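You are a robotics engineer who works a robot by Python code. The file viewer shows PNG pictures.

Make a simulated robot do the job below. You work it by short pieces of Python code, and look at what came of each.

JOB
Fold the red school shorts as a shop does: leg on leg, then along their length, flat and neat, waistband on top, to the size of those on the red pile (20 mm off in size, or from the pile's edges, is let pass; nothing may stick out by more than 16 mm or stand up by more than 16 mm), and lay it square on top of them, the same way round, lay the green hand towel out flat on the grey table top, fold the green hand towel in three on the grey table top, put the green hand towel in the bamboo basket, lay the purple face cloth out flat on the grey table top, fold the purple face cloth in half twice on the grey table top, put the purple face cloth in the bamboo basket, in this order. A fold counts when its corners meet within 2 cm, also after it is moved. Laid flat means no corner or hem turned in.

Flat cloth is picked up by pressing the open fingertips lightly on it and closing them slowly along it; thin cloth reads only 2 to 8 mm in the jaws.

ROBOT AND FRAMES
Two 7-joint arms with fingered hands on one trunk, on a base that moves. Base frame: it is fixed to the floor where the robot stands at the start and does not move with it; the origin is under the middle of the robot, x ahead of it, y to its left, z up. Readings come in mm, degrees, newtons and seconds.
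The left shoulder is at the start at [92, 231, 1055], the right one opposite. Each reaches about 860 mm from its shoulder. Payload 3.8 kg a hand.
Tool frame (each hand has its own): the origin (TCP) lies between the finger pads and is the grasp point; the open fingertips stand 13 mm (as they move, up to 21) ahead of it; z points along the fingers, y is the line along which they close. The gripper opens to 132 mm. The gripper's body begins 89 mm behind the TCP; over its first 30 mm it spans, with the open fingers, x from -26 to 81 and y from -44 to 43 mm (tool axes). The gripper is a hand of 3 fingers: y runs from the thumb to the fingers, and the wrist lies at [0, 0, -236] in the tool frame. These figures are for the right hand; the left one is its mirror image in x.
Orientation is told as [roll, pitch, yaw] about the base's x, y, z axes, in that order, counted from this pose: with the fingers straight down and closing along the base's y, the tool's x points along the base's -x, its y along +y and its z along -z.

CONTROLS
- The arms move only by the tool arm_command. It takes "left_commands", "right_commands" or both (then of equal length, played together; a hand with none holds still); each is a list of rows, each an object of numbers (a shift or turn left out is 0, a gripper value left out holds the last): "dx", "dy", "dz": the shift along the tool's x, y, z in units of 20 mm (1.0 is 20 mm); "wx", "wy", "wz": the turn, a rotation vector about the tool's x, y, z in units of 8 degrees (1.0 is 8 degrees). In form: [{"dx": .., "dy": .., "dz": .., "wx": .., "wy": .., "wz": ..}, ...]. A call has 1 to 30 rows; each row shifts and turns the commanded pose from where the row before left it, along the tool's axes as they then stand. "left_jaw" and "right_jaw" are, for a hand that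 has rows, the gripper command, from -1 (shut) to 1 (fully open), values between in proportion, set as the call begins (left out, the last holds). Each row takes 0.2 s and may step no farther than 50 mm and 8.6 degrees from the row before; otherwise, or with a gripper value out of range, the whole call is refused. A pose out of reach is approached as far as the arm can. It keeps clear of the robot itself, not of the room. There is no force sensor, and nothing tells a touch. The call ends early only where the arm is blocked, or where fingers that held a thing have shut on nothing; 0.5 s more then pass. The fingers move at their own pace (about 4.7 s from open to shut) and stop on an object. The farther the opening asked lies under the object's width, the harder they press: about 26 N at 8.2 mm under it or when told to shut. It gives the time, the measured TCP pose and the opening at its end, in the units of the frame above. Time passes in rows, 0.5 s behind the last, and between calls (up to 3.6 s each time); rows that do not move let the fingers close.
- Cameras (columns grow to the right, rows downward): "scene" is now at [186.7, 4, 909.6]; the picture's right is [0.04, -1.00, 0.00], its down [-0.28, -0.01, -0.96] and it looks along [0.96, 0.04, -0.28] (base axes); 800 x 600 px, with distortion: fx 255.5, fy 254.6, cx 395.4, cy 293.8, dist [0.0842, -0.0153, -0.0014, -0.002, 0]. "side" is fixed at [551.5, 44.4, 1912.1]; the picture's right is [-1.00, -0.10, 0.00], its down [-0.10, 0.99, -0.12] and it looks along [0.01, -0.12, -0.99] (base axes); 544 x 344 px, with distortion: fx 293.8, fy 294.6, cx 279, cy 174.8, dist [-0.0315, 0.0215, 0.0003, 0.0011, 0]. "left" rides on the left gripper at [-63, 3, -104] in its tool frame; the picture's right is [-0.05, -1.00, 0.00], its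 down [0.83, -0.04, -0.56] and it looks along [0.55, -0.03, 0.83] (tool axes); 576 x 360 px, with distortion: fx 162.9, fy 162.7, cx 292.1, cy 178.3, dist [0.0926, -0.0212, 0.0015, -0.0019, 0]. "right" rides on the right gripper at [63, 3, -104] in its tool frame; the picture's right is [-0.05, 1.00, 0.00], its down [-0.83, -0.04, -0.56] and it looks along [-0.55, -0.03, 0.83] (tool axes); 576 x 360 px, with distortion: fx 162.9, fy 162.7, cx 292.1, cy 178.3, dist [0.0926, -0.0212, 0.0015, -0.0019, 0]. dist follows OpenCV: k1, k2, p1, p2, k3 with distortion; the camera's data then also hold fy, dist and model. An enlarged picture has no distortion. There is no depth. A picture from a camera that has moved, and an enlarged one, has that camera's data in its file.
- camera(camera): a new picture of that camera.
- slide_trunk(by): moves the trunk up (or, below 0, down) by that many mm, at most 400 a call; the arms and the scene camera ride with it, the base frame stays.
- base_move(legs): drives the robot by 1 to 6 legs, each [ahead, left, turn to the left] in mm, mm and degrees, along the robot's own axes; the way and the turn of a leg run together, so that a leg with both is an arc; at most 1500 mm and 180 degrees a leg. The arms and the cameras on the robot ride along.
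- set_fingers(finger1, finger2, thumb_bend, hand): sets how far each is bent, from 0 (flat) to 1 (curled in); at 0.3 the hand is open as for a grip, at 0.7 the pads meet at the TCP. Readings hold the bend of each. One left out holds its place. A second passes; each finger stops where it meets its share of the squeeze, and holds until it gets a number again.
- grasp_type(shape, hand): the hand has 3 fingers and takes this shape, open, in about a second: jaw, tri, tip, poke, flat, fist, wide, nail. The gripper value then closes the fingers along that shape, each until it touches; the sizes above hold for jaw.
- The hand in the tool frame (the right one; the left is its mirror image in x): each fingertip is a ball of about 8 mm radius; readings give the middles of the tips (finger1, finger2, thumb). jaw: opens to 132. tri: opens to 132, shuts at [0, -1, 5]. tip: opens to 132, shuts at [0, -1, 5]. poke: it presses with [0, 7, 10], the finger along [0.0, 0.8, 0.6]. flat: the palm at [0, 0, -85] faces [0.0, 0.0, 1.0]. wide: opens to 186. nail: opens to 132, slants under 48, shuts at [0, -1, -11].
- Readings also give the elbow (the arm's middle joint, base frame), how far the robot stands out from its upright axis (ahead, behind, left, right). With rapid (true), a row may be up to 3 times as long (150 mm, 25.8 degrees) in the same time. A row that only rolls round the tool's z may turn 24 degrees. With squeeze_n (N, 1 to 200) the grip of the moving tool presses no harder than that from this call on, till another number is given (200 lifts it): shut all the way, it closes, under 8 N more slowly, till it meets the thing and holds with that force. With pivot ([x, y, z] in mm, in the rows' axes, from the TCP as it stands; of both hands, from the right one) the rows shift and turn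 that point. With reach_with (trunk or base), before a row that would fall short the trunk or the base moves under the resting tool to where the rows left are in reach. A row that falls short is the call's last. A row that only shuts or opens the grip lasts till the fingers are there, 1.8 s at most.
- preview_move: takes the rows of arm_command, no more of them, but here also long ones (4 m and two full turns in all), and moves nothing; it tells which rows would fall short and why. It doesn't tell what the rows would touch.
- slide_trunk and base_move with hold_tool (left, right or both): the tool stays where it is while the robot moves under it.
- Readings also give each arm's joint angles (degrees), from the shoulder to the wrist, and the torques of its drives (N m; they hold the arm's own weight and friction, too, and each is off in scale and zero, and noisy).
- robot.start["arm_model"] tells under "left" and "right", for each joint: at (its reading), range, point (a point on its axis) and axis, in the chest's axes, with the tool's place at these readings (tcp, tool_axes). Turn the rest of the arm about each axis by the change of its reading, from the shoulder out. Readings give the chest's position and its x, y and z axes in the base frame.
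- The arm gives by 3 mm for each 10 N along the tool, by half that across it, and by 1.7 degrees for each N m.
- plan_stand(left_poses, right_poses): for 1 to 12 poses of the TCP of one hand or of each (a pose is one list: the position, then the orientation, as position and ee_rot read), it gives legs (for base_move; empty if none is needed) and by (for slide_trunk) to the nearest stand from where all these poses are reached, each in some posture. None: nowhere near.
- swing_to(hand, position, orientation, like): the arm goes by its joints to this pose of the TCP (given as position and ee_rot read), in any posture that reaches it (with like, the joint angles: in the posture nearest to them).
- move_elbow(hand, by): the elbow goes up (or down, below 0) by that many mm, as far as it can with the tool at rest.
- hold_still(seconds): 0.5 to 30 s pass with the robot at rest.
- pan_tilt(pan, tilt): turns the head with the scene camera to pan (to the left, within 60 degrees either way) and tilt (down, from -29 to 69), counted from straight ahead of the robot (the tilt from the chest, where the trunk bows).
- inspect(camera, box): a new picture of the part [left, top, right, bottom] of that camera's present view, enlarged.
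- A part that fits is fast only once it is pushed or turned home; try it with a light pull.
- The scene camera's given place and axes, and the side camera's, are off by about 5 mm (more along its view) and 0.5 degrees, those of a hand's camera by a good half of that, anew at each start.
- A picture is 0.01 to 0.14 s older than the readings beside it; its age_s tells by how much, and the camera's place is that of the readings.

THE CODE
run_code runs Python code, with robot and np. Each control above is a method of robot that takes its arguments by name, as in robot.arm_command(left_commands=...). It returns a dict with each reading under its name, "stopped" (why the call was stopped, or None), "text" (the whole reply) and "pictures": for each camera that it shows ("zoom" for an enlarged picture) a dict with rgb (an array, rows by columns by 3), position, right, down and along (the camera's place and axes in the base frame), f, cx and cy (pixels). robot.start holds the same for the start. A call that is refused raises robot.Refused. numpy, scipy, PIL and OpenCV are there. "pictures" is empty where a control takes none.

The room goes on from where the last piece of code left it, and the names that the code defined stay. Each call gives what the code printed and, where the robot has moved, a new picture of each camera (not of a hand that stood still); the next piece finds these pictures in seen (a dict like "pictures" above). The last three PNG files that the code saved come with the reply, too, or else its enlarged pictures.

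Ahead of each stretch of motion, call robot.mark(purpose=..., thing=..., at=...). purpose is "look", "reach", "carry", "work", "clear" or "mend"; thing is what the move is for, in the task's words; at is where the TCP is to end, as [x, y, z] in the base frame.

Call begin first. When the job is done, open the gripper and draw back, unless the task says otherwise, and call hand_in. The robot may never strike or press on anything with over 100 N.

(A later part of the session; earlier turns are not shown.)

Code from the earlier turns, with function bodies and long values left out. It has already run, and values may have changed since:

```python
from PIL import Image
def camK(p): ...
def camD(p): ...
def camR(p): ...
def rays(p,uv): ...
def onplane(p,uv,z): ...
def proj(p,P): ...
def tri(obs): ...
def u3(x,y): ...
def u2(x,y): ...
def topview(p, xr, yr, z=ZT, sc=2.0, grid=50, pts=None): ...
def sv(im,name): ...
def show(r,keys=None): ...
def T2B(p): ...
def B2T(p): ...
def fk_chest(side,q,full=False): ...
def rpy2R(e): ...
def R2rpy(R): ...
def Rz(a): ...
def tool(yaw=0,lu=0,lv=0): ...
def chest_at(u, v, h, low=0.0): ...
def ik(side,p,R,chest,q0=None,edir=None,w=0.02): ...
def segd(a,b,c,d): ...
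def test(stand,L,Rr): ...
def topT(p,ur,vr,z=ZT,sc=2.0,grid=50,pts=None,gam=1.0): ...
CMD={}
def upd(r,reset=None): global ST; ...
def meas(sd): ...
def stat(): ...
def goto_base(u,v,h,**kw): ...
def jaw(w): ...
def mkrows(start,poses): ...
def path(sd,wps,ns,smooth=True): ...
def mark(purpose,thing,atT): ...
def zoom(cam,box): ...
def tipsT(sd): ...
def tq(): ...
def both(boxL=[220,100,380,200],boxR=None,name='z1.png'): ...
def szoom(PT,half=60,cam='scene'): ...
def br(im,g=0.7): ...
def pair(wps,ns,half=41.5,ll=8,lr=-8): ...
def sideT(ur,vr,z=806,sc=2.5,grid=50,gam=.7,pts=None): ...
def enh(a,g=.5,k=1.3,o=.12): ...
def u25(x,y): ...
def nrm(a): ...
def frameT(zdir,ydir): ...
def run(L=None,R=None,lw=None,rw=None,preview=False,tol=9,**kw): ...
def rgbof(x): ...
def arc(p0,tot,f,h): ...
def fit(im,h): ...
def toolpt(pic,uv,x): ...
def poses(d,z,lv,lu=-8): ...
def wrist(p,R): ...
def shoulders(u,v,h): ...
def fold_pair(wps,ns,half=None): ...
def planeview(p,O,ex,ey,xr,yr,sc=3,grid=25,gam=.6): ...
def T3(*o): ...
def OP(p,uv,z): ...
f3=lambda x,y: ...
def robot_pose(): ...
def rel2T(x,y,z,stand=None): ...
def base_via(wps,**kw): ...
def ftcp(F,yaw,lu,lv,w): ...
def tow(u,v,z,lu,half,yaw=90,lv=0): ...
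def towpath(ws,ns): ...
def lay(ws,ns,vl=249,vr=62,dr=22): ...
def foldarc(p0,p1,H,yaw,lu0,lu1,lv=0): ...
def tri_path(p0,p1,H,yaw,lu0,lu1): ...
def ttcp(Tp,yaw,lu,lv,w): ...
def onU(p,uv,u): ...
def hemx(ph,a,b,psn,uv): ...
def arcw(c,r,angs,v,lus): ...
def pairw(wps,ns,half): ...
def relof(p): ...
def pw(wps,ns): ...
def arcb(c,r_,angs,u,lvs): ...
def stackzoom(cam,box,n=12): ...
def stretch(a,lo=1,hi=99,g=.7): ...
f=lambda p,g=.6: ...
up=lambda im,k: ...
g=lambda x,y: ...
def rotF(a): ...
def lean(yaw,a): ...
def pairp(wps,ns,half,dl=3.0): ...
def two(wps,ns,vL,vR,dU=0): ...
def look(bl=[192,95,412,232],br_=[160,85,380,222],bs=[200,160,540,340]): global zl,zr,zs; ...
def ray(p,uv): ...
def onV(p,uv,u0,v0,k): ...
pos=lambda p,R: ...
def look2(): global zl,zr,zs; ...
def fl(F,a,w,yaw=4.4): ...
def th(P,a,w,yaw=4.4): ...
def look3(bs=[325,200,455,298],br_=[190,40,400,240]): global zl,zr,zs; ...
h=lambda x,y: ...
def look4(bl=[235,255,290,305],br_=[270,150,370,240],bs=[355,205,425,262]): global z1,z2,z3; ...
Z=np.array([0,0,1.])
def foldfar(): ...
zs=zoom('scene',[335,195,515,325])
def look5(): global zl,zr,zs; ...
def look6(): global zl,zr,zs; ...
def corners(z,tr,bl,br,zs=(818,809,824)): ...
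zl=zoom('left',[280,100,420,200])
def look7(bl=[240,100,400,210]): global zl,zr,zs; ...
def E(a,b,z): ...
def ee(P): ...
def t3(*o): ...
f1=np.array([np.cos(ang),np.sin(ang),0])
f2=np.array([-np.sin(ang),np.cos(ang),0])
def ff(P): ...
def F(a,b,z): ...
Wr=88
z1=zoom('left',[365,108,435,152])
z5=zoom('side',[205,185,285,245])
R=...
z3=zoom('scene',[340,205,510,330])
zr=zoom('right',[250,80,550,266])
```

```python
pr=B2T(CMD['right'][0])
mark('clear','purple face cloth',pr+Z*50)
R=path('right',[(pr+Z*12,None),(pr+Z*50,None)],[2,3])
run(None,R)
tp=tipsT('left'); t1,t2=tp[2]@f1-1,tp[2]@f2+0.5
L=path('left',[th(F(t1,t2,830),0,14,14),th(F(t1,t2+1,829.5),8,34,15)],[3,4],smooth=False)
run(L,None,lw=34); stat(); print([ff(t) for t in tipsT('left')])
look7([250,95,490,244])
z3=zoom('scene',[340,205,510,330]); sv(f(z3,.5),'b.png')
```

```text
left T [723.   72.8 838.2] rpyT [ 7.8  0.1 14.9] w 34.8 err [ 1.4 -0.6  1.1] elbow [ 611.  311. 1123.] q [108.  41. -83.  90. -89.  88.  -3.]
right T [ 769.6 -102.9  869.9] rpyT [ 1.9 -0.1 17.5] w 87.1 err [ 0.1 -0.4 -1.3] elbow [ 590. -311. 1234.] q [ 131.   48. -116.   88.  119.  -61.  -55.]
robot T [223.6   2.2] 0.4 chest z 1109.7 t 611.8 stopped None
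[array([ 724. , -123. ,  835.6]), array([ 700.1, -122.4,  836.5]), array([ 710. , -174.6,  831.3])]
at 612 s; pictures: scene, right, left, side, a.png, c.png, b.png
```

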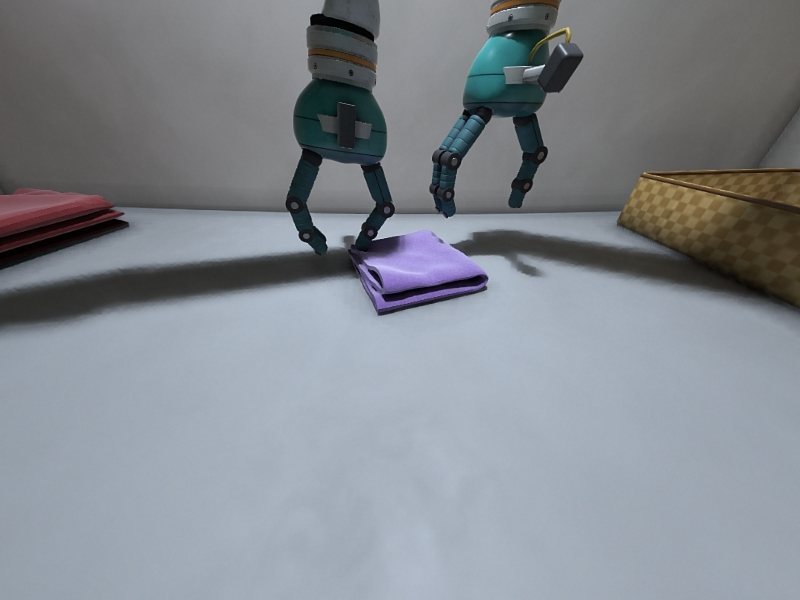

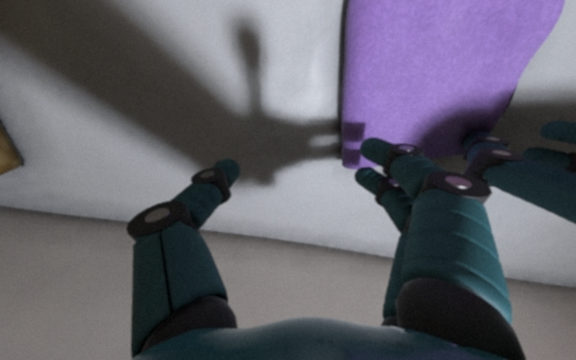

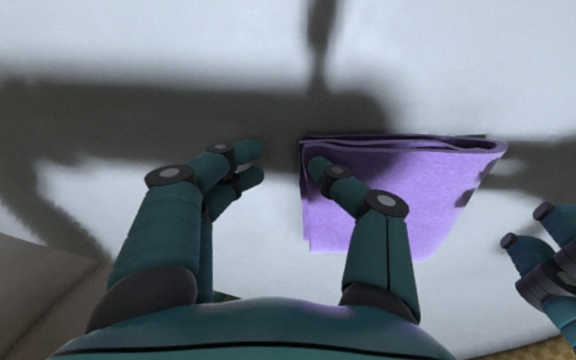

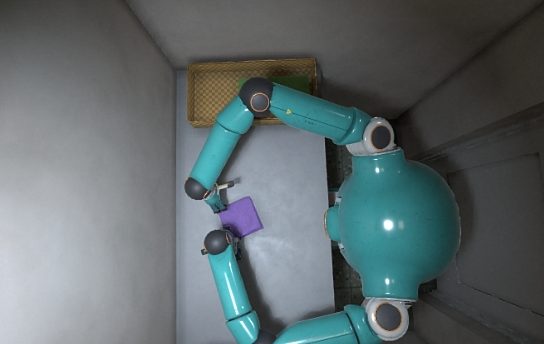

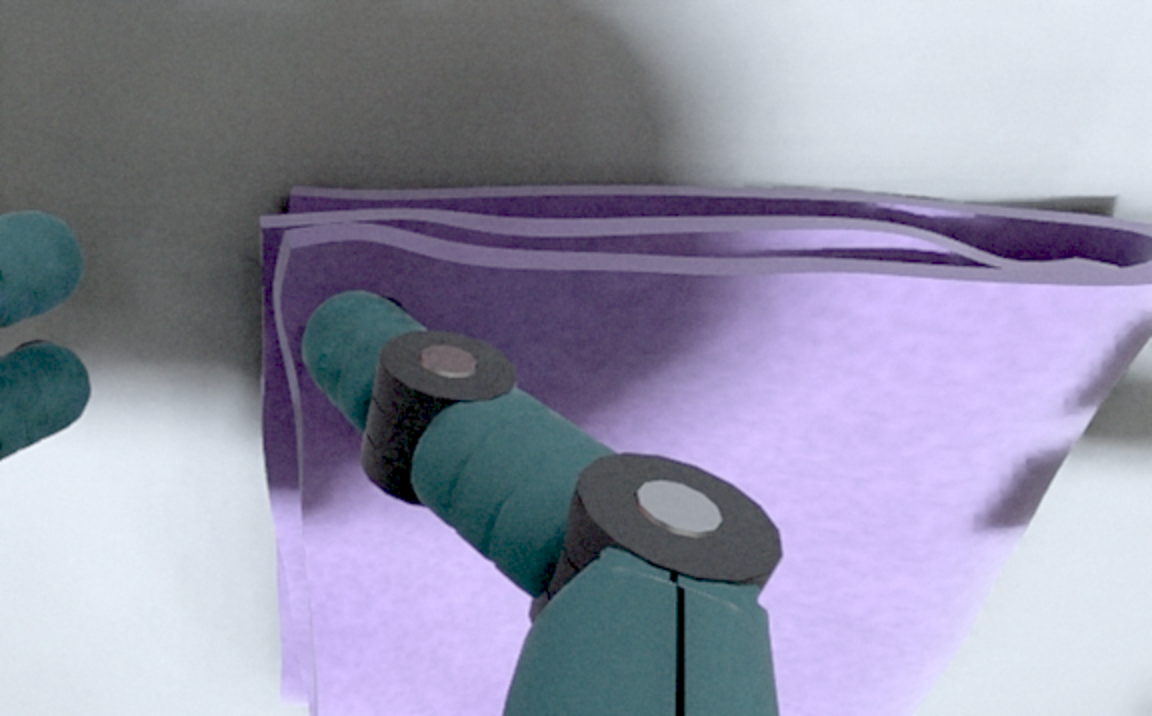

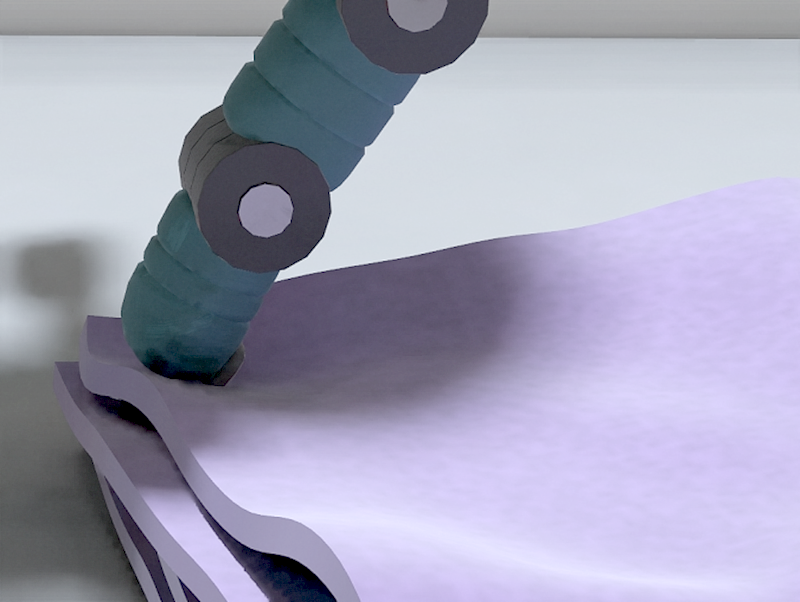

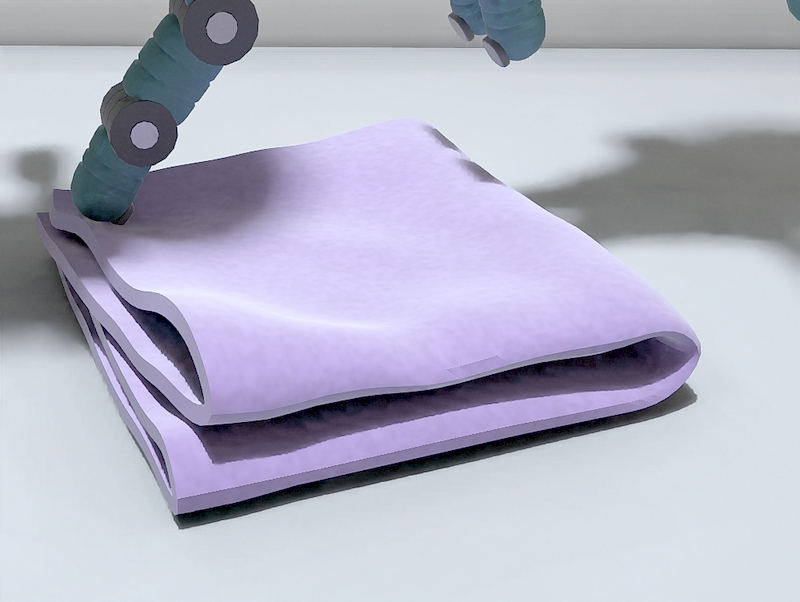

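```python
print('TR',ff(B2T(tri([(zl,h(261,221)),(zs,(56,363))])[0])),'BR',ff(B2T(tri([(zl,h(288,240)),(zs,(87,317))])[0])),'BL',ff(OP(zl,h(292,190),803)[0]))
pl=B2T(CMD['left'][0])
mark('clear','purple face cloth',pl+Z*30)
L=path('left',[(pl+Z*8,None),(pl+Z*30,None)],[3,2])
run(L,None); stat()
look7([260,95,490,238])
z3=zoom('scene',[340,205,510,330]); sv(f(z3,.5),'b.png')
```

```text
TR [ 724.9 -150.4  812.8] BR [ 724.5 -155.5  819.5] BL [ 727.3 -154.3  803. ]
left T [722.7  73.2 868.4] rpyT [ 7.8  0.  14.9] w 33.8 err [ 1.2 -0.1  1.3] elbow [ 611.  314. 1138.] q [111.  42. -82.  90. -86.  90.  -3.]
right T [ 769.6 -103.   869.9] rpyT [ 1.9 -0.1 17.5] w 87.1 err [ 0.1 -0.5 -1.3] elbow [ 590. -311. 1234.] q [ 131.   49. -116.   88.  119.  -61.  -55.]
robot T [223.6   2.2] 0.4 chest z 1109.8 t 613.3 stopped None
at 613 s; pictures: scene, left, side, a.png, c.png, b.png
```

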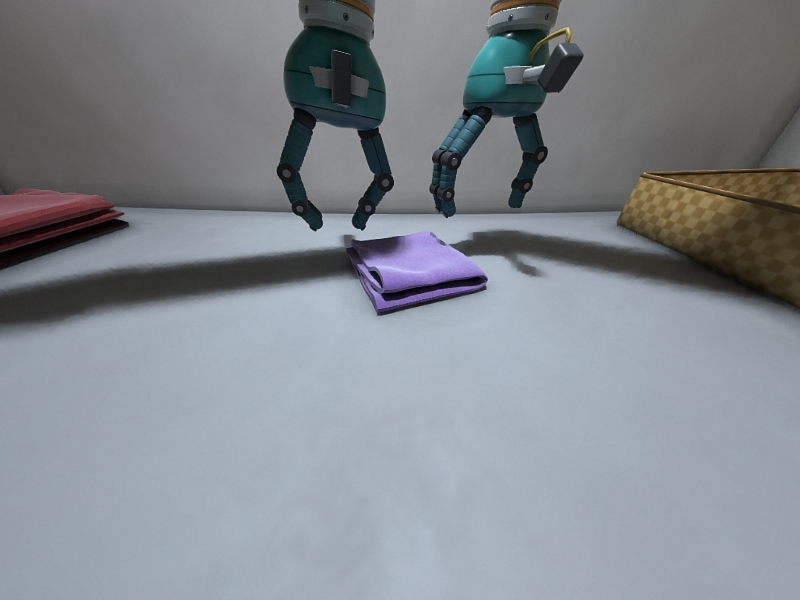

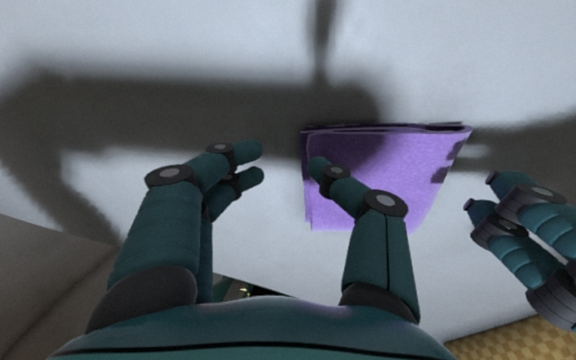

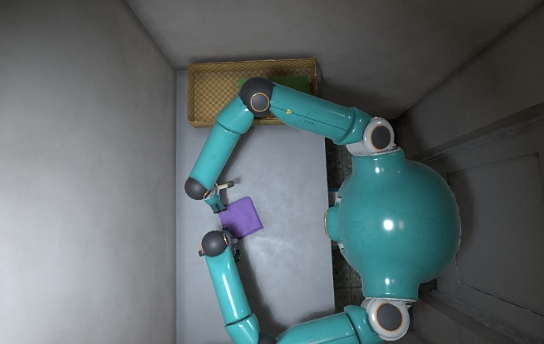

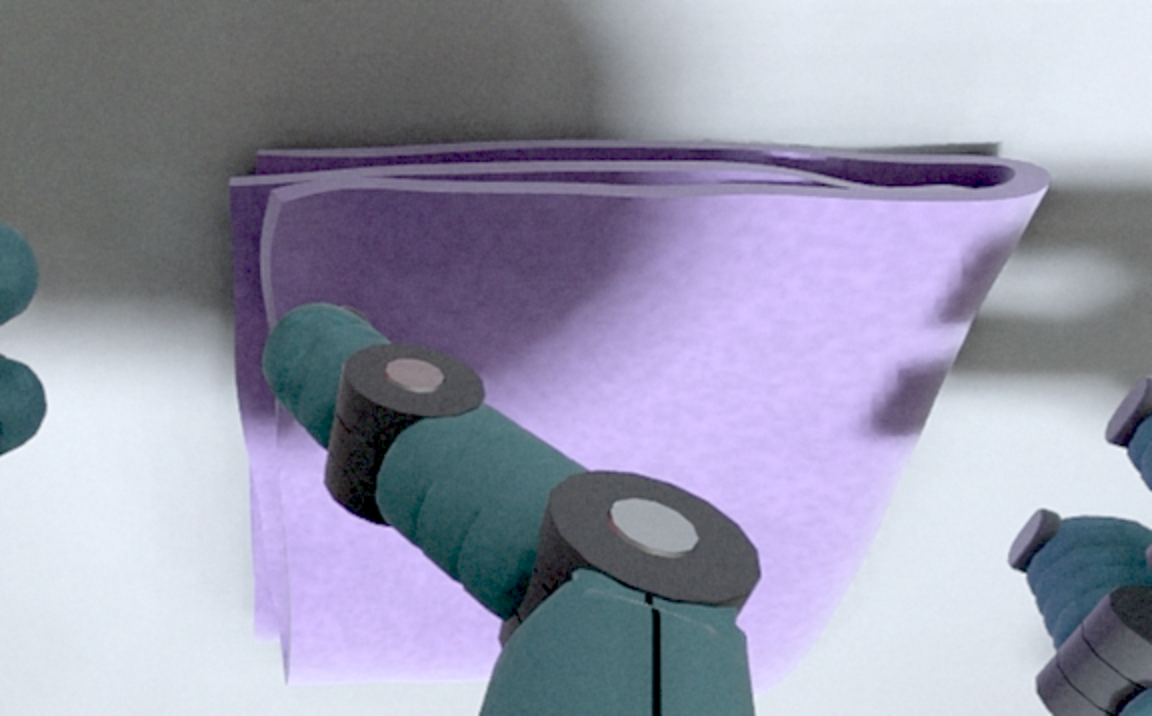

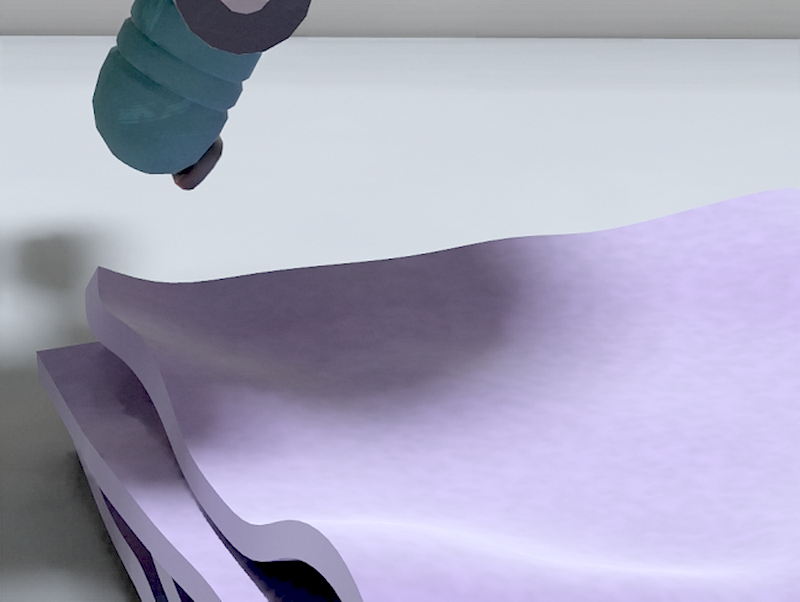

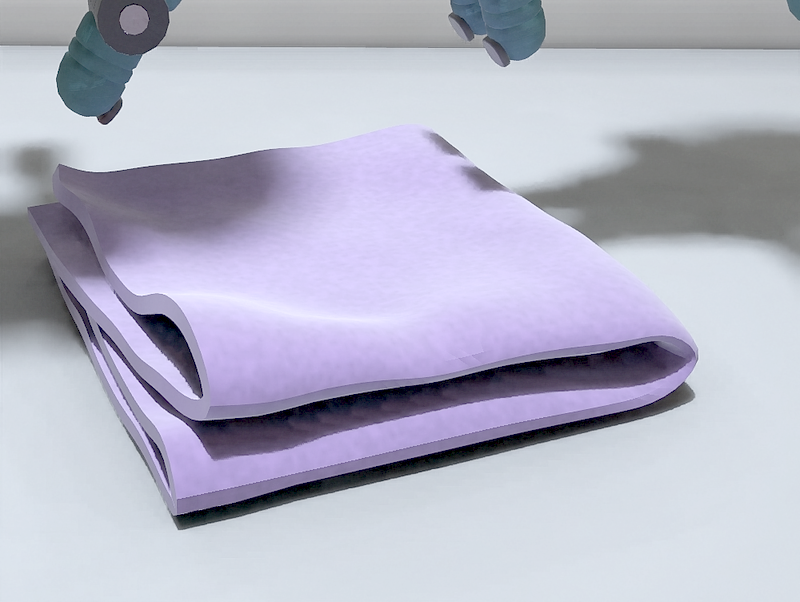

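```python
TR=B2T(tri([(zl,h(230,181)),(zs,(37,353))])[0]); BR=B2T(tri([(zl,h(276,195)),(zs,(95,270))])[0]); BL=OP(zl,h(257,154),802.5)[0]
print('TR',ff(TR),'BR',ff(BR),'BL',ff(BL))
for n,a,b in (('BR-TR',BR,TR),('BR-BL',BR,BL),('TR-BL',TR,BL)):
    d=a-b; print(n,ff(d),'plan %.1f 3D %.1f'%(np.hypot(*d[:2]),np.linalg.norm(d)))
z5=zoom('side',[205,185,285,245]); sv(f(z5,.5),'c.png')
z2=zoom('left',[285,112,345,150]); sv(np.array(Image.fromarray(f(z2,.5)).resize((1152,716),Image.BICUBIC)),'a.png')
```

```text
TR [ 724.2 -148.   815. ] BR [ 725.6 -157.6  826.1] BL [ 726.  -152.   802.5]
BR-TR [ 1.4 -9.5 11.1] plan 9.6 3D 14.7
BR-BL [-0.4 -5.5 23.6] plan 5.5 3D 24.2
TR-BL [-1.8  4.  12.5] plan 4.4 3D 13.2
at 613 s; pictures: c.png, a.png
```

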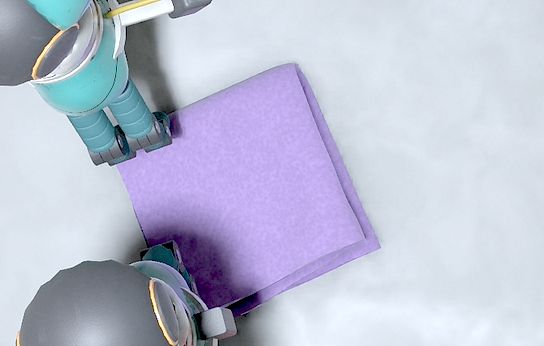

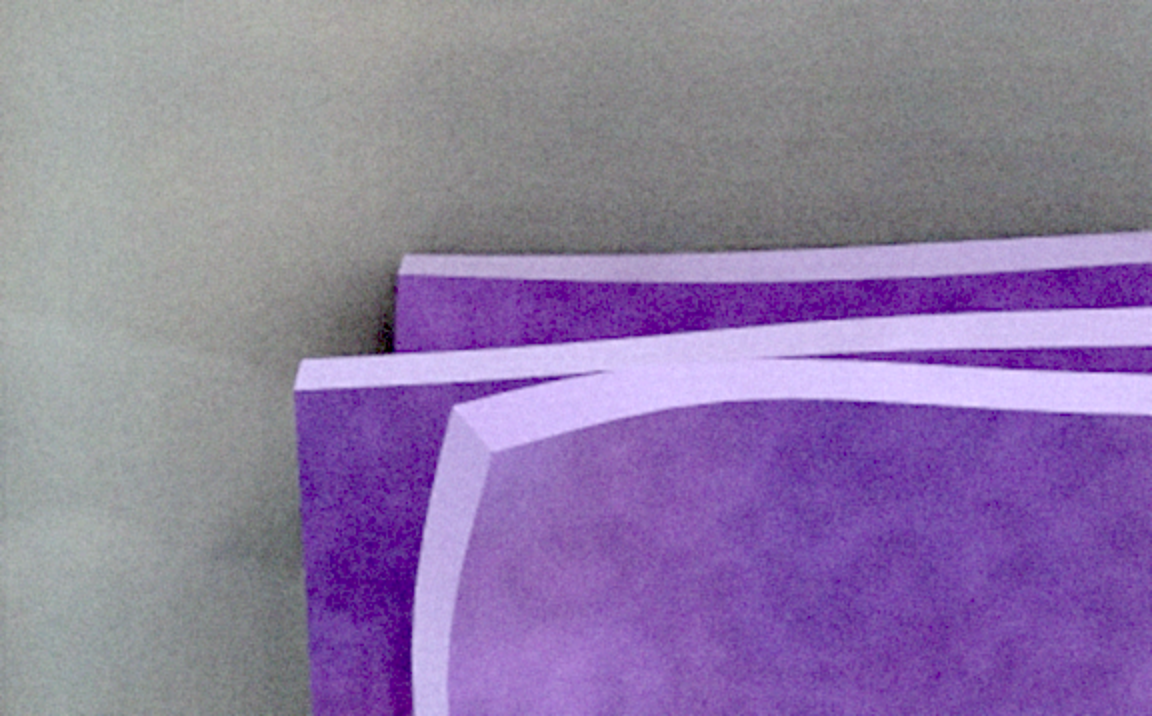

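```python
tp=tipsT('left'); sT=OP(zl,h(315,352),tp[2][2]-8.5)[0]; print(ff(tp[2]),ff(sT))
off=ff(sT)-ff(tp[2]); 
a,b=722.5-off[0]-1.2,-158.5-off[1]; print(a,b)
mark('work','purple face cloth',F(a,b+25,836))
L=path('left',[th(F(a-2,b-3,848),8,34,15),th(F(a,b,836),8,34,15),th(F(a,b,828),8,34,15),th(F(a,b,828),8,34,15)],[2,2,2,2],smooth=False)
run(L,None); stat(); print([ff(t) for t in tipsT('left')])
look7([260,95,490,238])
```

```text
[ 709.9 -172.7  861.1] [ 709.  -165.7  852.6]
722.1999999999999 -165.5
left T [733.4  82.8 835.9] rpyT [ 7.8  0.  14.9] w 34.0 err [ 1.3 -0.8  0.3] elbow [ 610.  316. 1120.] q [108.  42. -83.  88. -89.  88.  -6.]
right T [ 769.6 -102.9  869.8] rpyT [ 1.9  0.  17.5] w 87.1 err [ 0.1 -0.4 -1.4] elbow [ 590. -311. 1234.] q [ 131.   48. -116.   88.  119.  -61.  -55.]
robot T [223.6   2.2] 0.4 chest z 1109.7 t 615.2 stopped None
[array([ 737. , -116.6,  833.3]), array([ 713.1, -115.9,  834.2]), array([ 722.9, -166.7,  828.6])]
at 615 s; pictures: scene, left, side, a.png, c.png, b.png
```

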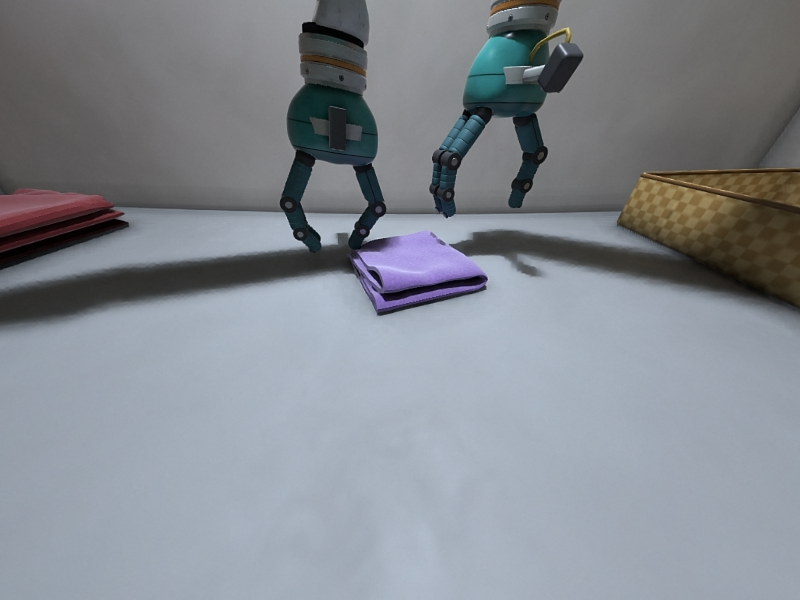

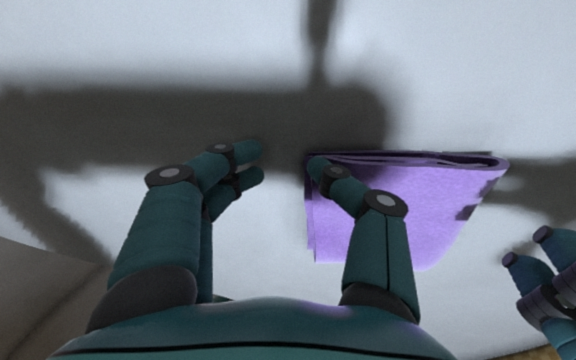

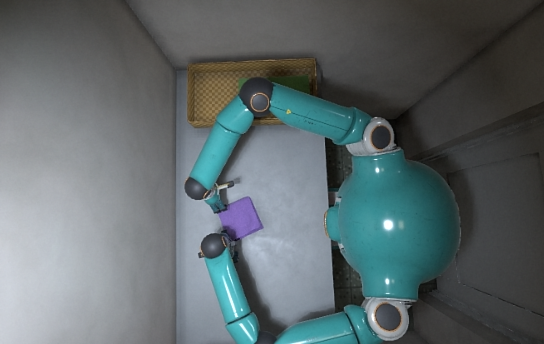

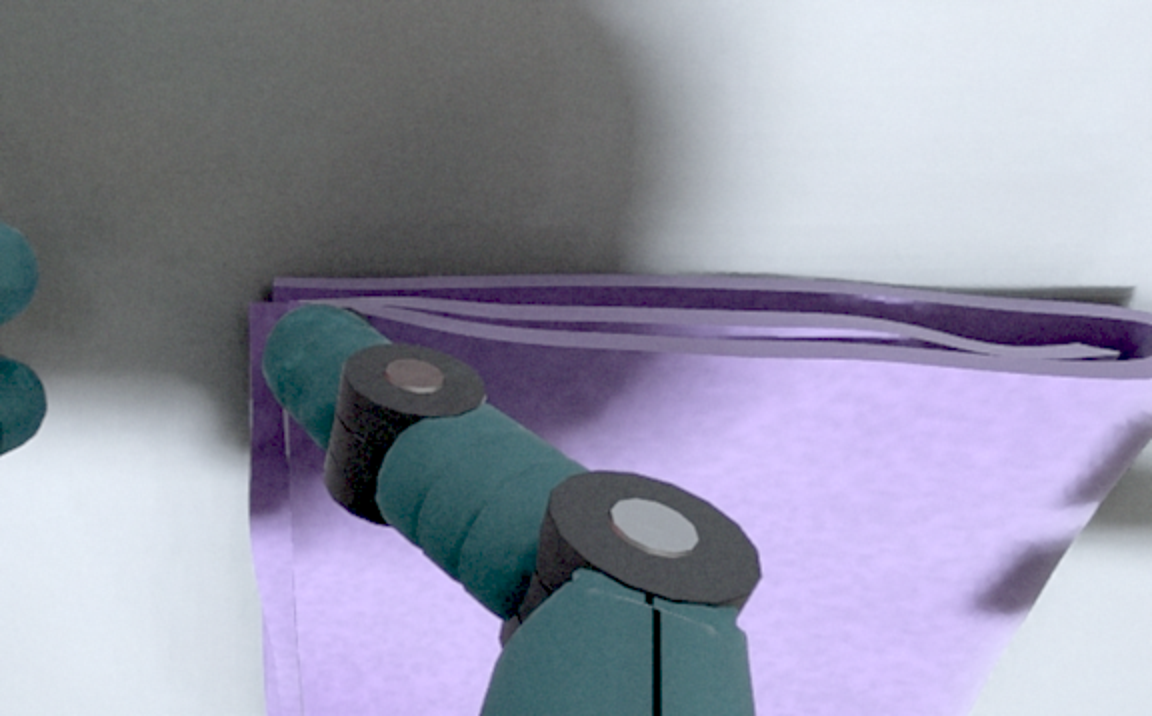

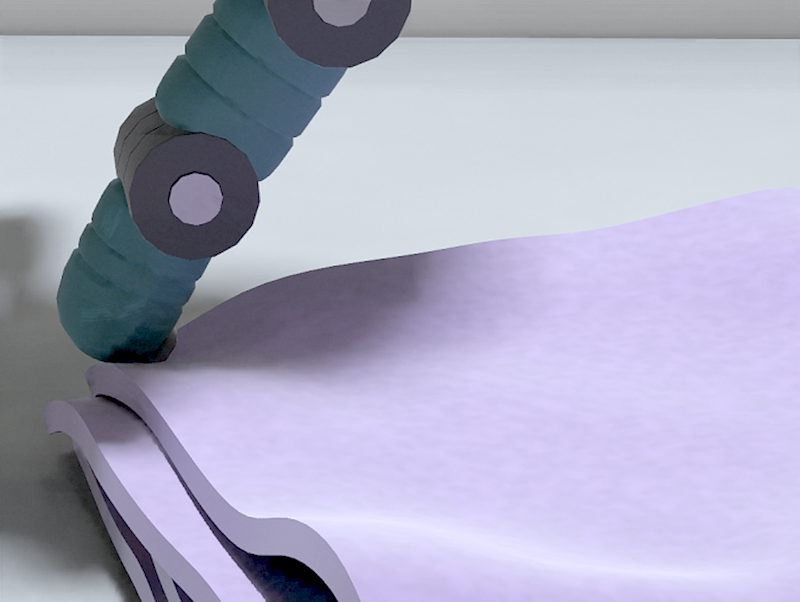

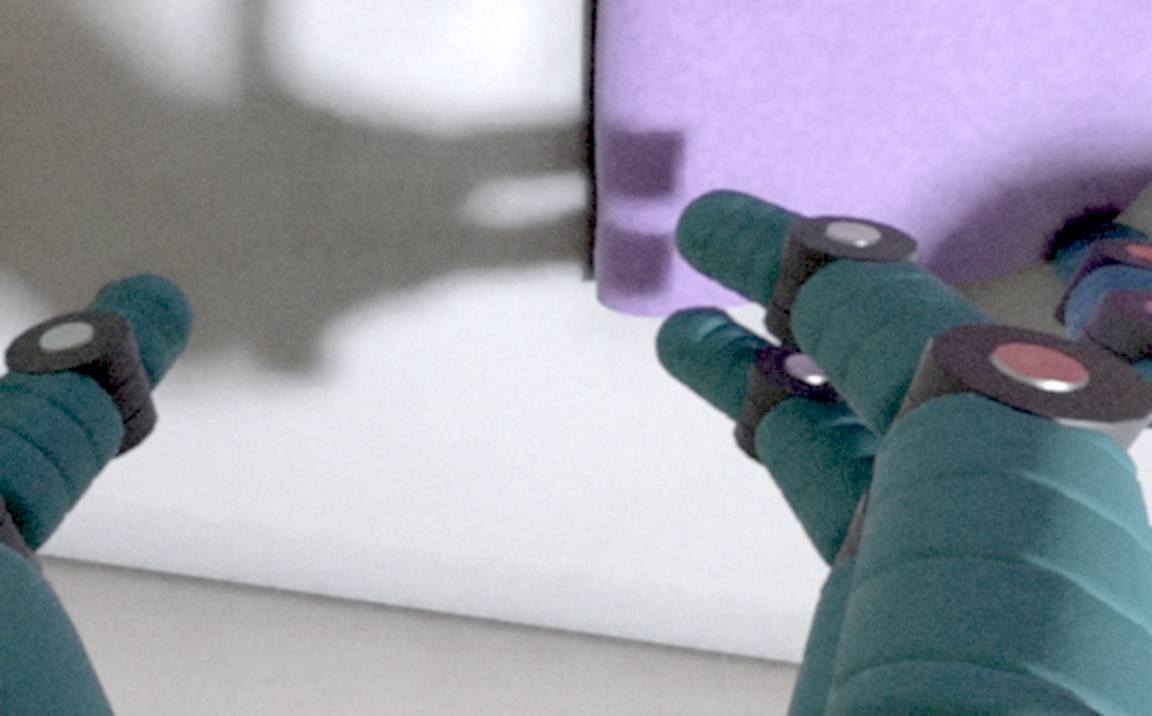

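```python
L=path('left',[th(F(a,b,824.5),8,34,15),th(F(a,b,824.5),8,34,15)],[1,2],smooth=False)
run(L,None); print([ff(t) for t in tipsT('left')])
mark('clear','purple face cloth',F(a-12,b+25,872))
L=path('left',[th(F(a,b,842),8,34,15),th(F(a-12,b,864),8,34,15)],[3,2])
run(L,None); stat()
look7([255,95,455,220])
z3=zoom('scene',[340,205,510,330]); sv(f(z3,.5),'b.png')
```

```text
[array([ 737.2, -116.5,  830.9]), array([ 713.3, -115.8,  831.7]), array([ 723.1, -166.6,  826.3])]
left T [721.4  80.1 871.8] rpyT [ 7.8  0.  14.9] w 34.7 err [0.8 0.  0.2] elbow [ 608.  319. 1144.] q [111.  43. -82.  92. -86.  90.  -4.]
right T [ 769.7 -103.   870.5] rpyT [ 1.9 -0.1 17.5] w 87.1 err [ 0.2 -0.5 -0.7] elbow [ 591. -311. 1235.] q [ 130.   48. -116.   88.  119.  -61.  -55.]
robot T [223.6   2.2] 0.4 chest z 1110.4 t 617.4 stopped None
at 617 s; pictures: scene, left, side, a.png, c.png, b.png
```

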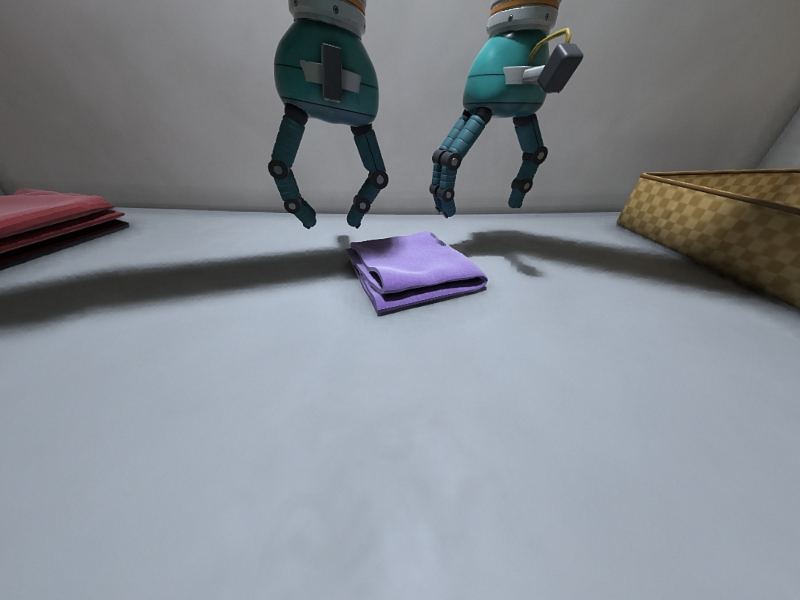

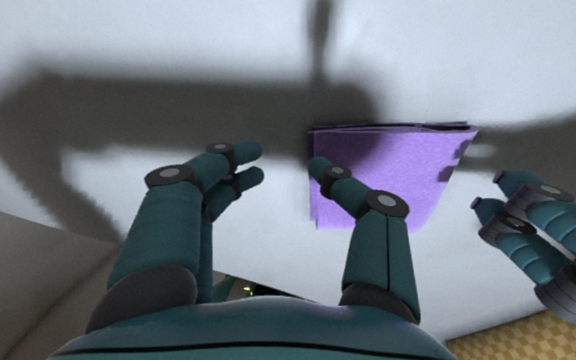

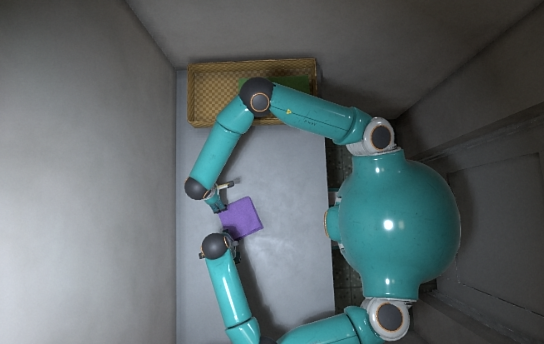

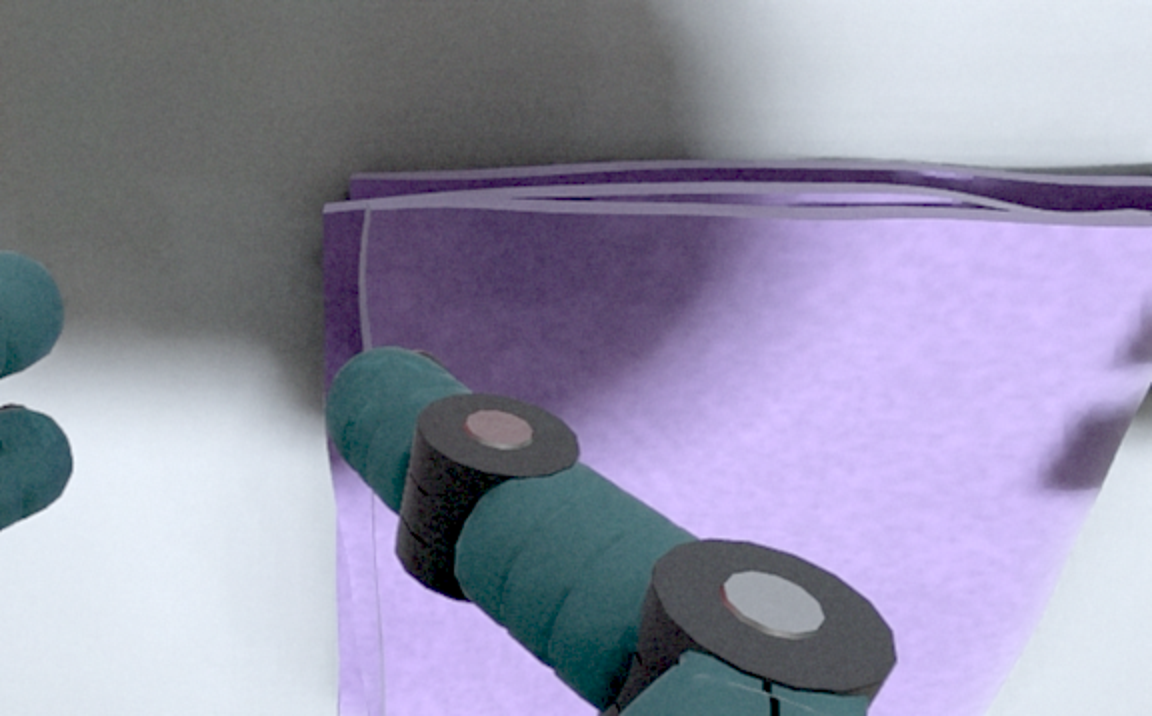

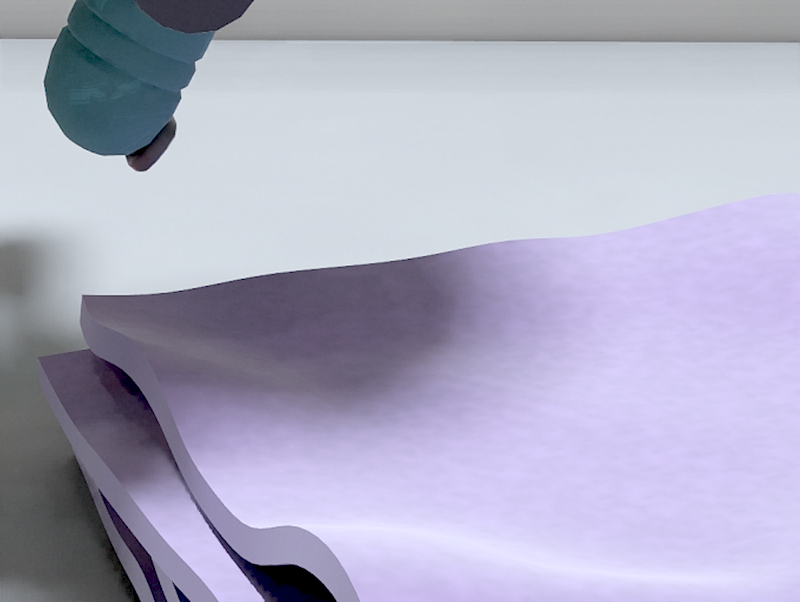

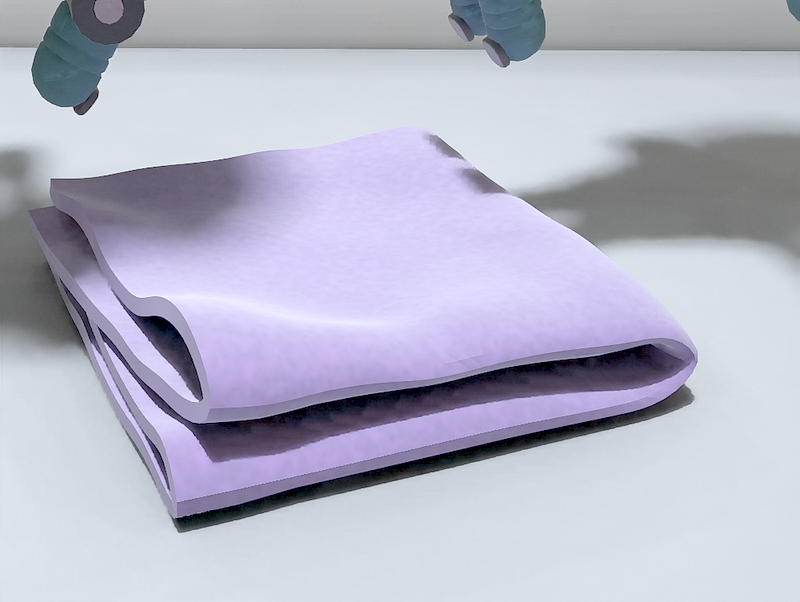

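```python
TR=B2T(tri([(zl,h(324,212)),(zs,(38,358))])[0]); BR=B2T(tri([(zl,h(371,209)),(zs,(83,296))])[0]); BL=OP(zl,h(351,181),803.5)[0]
print('top faces: TR',ff(TR),'BR',ff(BR),'BL',ff(BL))
for n,a_,b_ in (('BR-TR',BR,TR),('BR-BL',BR,BL),('TR-BL',TR,BL)):
    d=a_-b_; print(n,ff(d),'plan %.1f 3D %.1f'%(np.hypot(*d[:2]),np.linalg.norm(d)))
# height check: base near-left corner top/bottom
print('NL',ff(B2T(tri([(zl,h(339,716)),(z3,(176,500))])[0])))
zl2=zoom('left',[280,190,380,252]); sv(np.array(Image.fromarray(f(zl2,.5)).resize((1152,716),Image.BICUBIC)),'a.png')
z2=zoom('left',[295,112,355,150]); sv(np.array(Image.fromarray(f(z2,.5)).resize((1152,716),Image.BICUBIC)),'b.png')
```

```text
top faces: TR [ 723.3 -148.   815.3] BR [ 726.5 -155.8  822.6] BL [ 725.4 -151.9  803.5]
BR-TR [ 3.2 -7.8  7.4] plan 8.5 3D 11.2
BR-BL [ 1.1 -4.  19.1] plan 4.1 3D 19.6
TR-BL [-2.1  3.9 11.8] plan 4.4 3D 12.6
NL [ 591.3 -159.   805.5]
at 617 s; pictures: a.png, b.png
```

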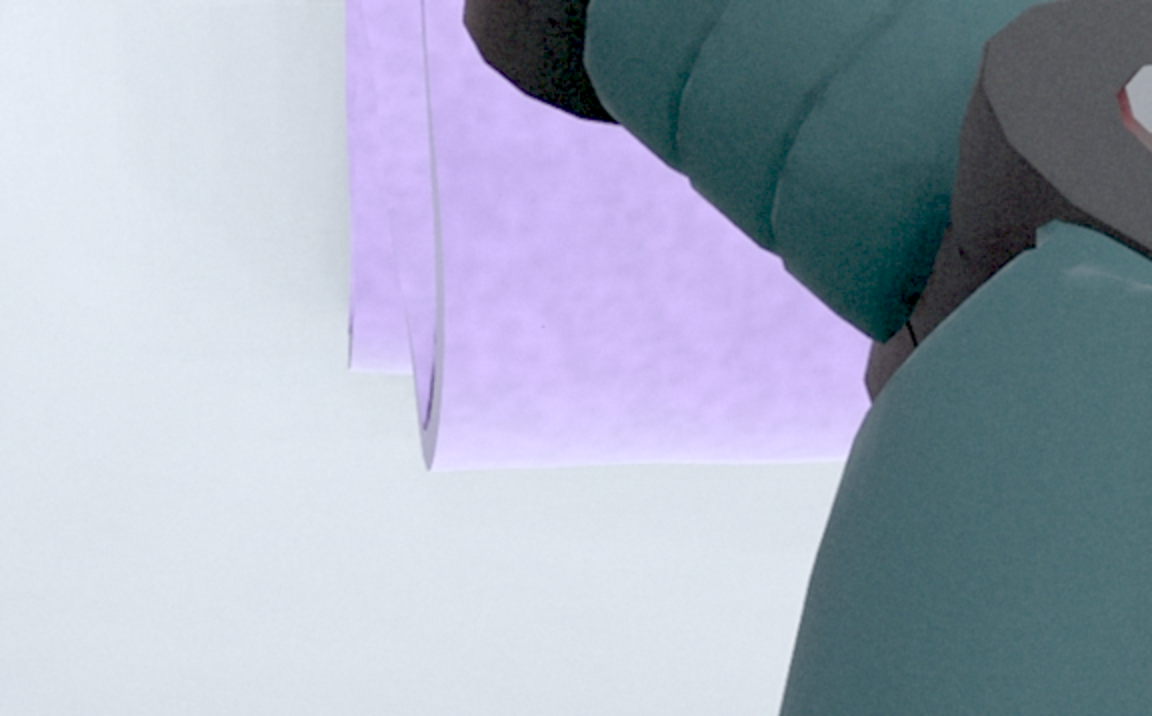

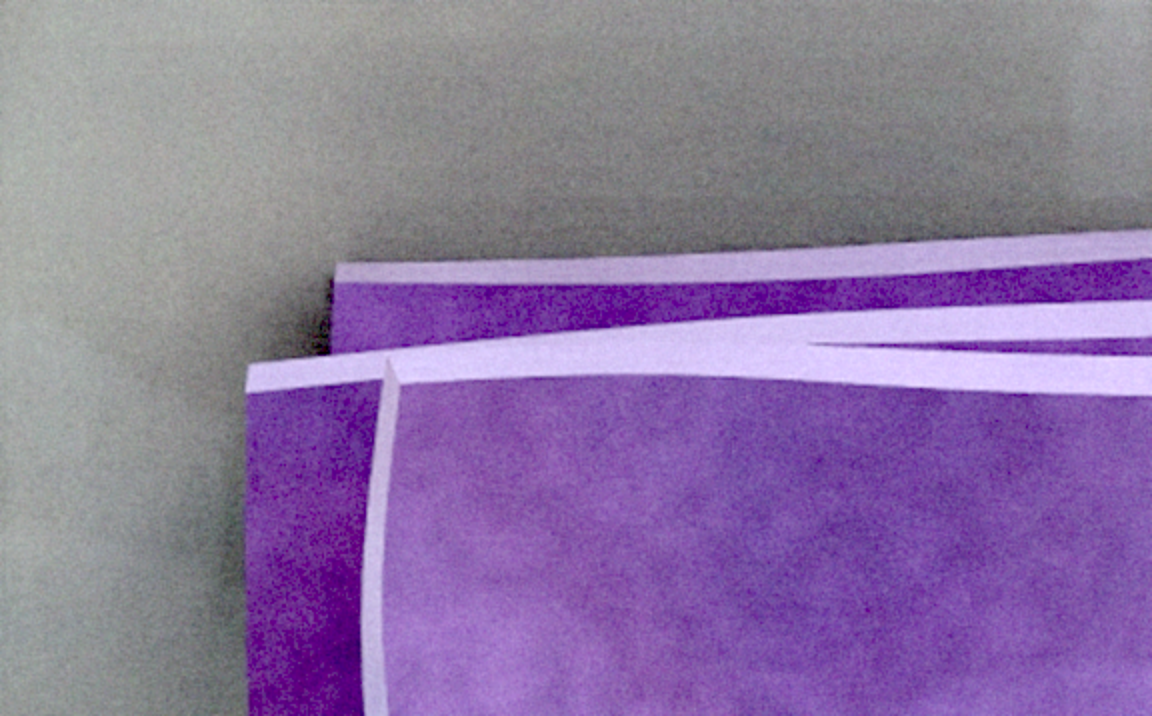

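```python
zr=zoom('right',[260,0,576,198]); sv(np.array(Image.fromarray(f(zr,.5)).resize((1152,716),Image.BICUBIC)),'a.png')
z5=zoom('side',[175,50,335,150]); sv(np.array(Image.fromarray(f(z5,.5)).resize((1088,688),Image.BICUBIC)),'b.png')
z6=zoom('scene',[590,150,800,320]); sv(f(z6,.5),'c.png')
print(zr['rgb'].shape,z5['rgb'].shape,z6['rgb'].shape)
```

```text
(358, 576, 3) (346, 544, 3) (602, 800, 3)
at 617 s; pictures: a.png, b.png, c.png
```

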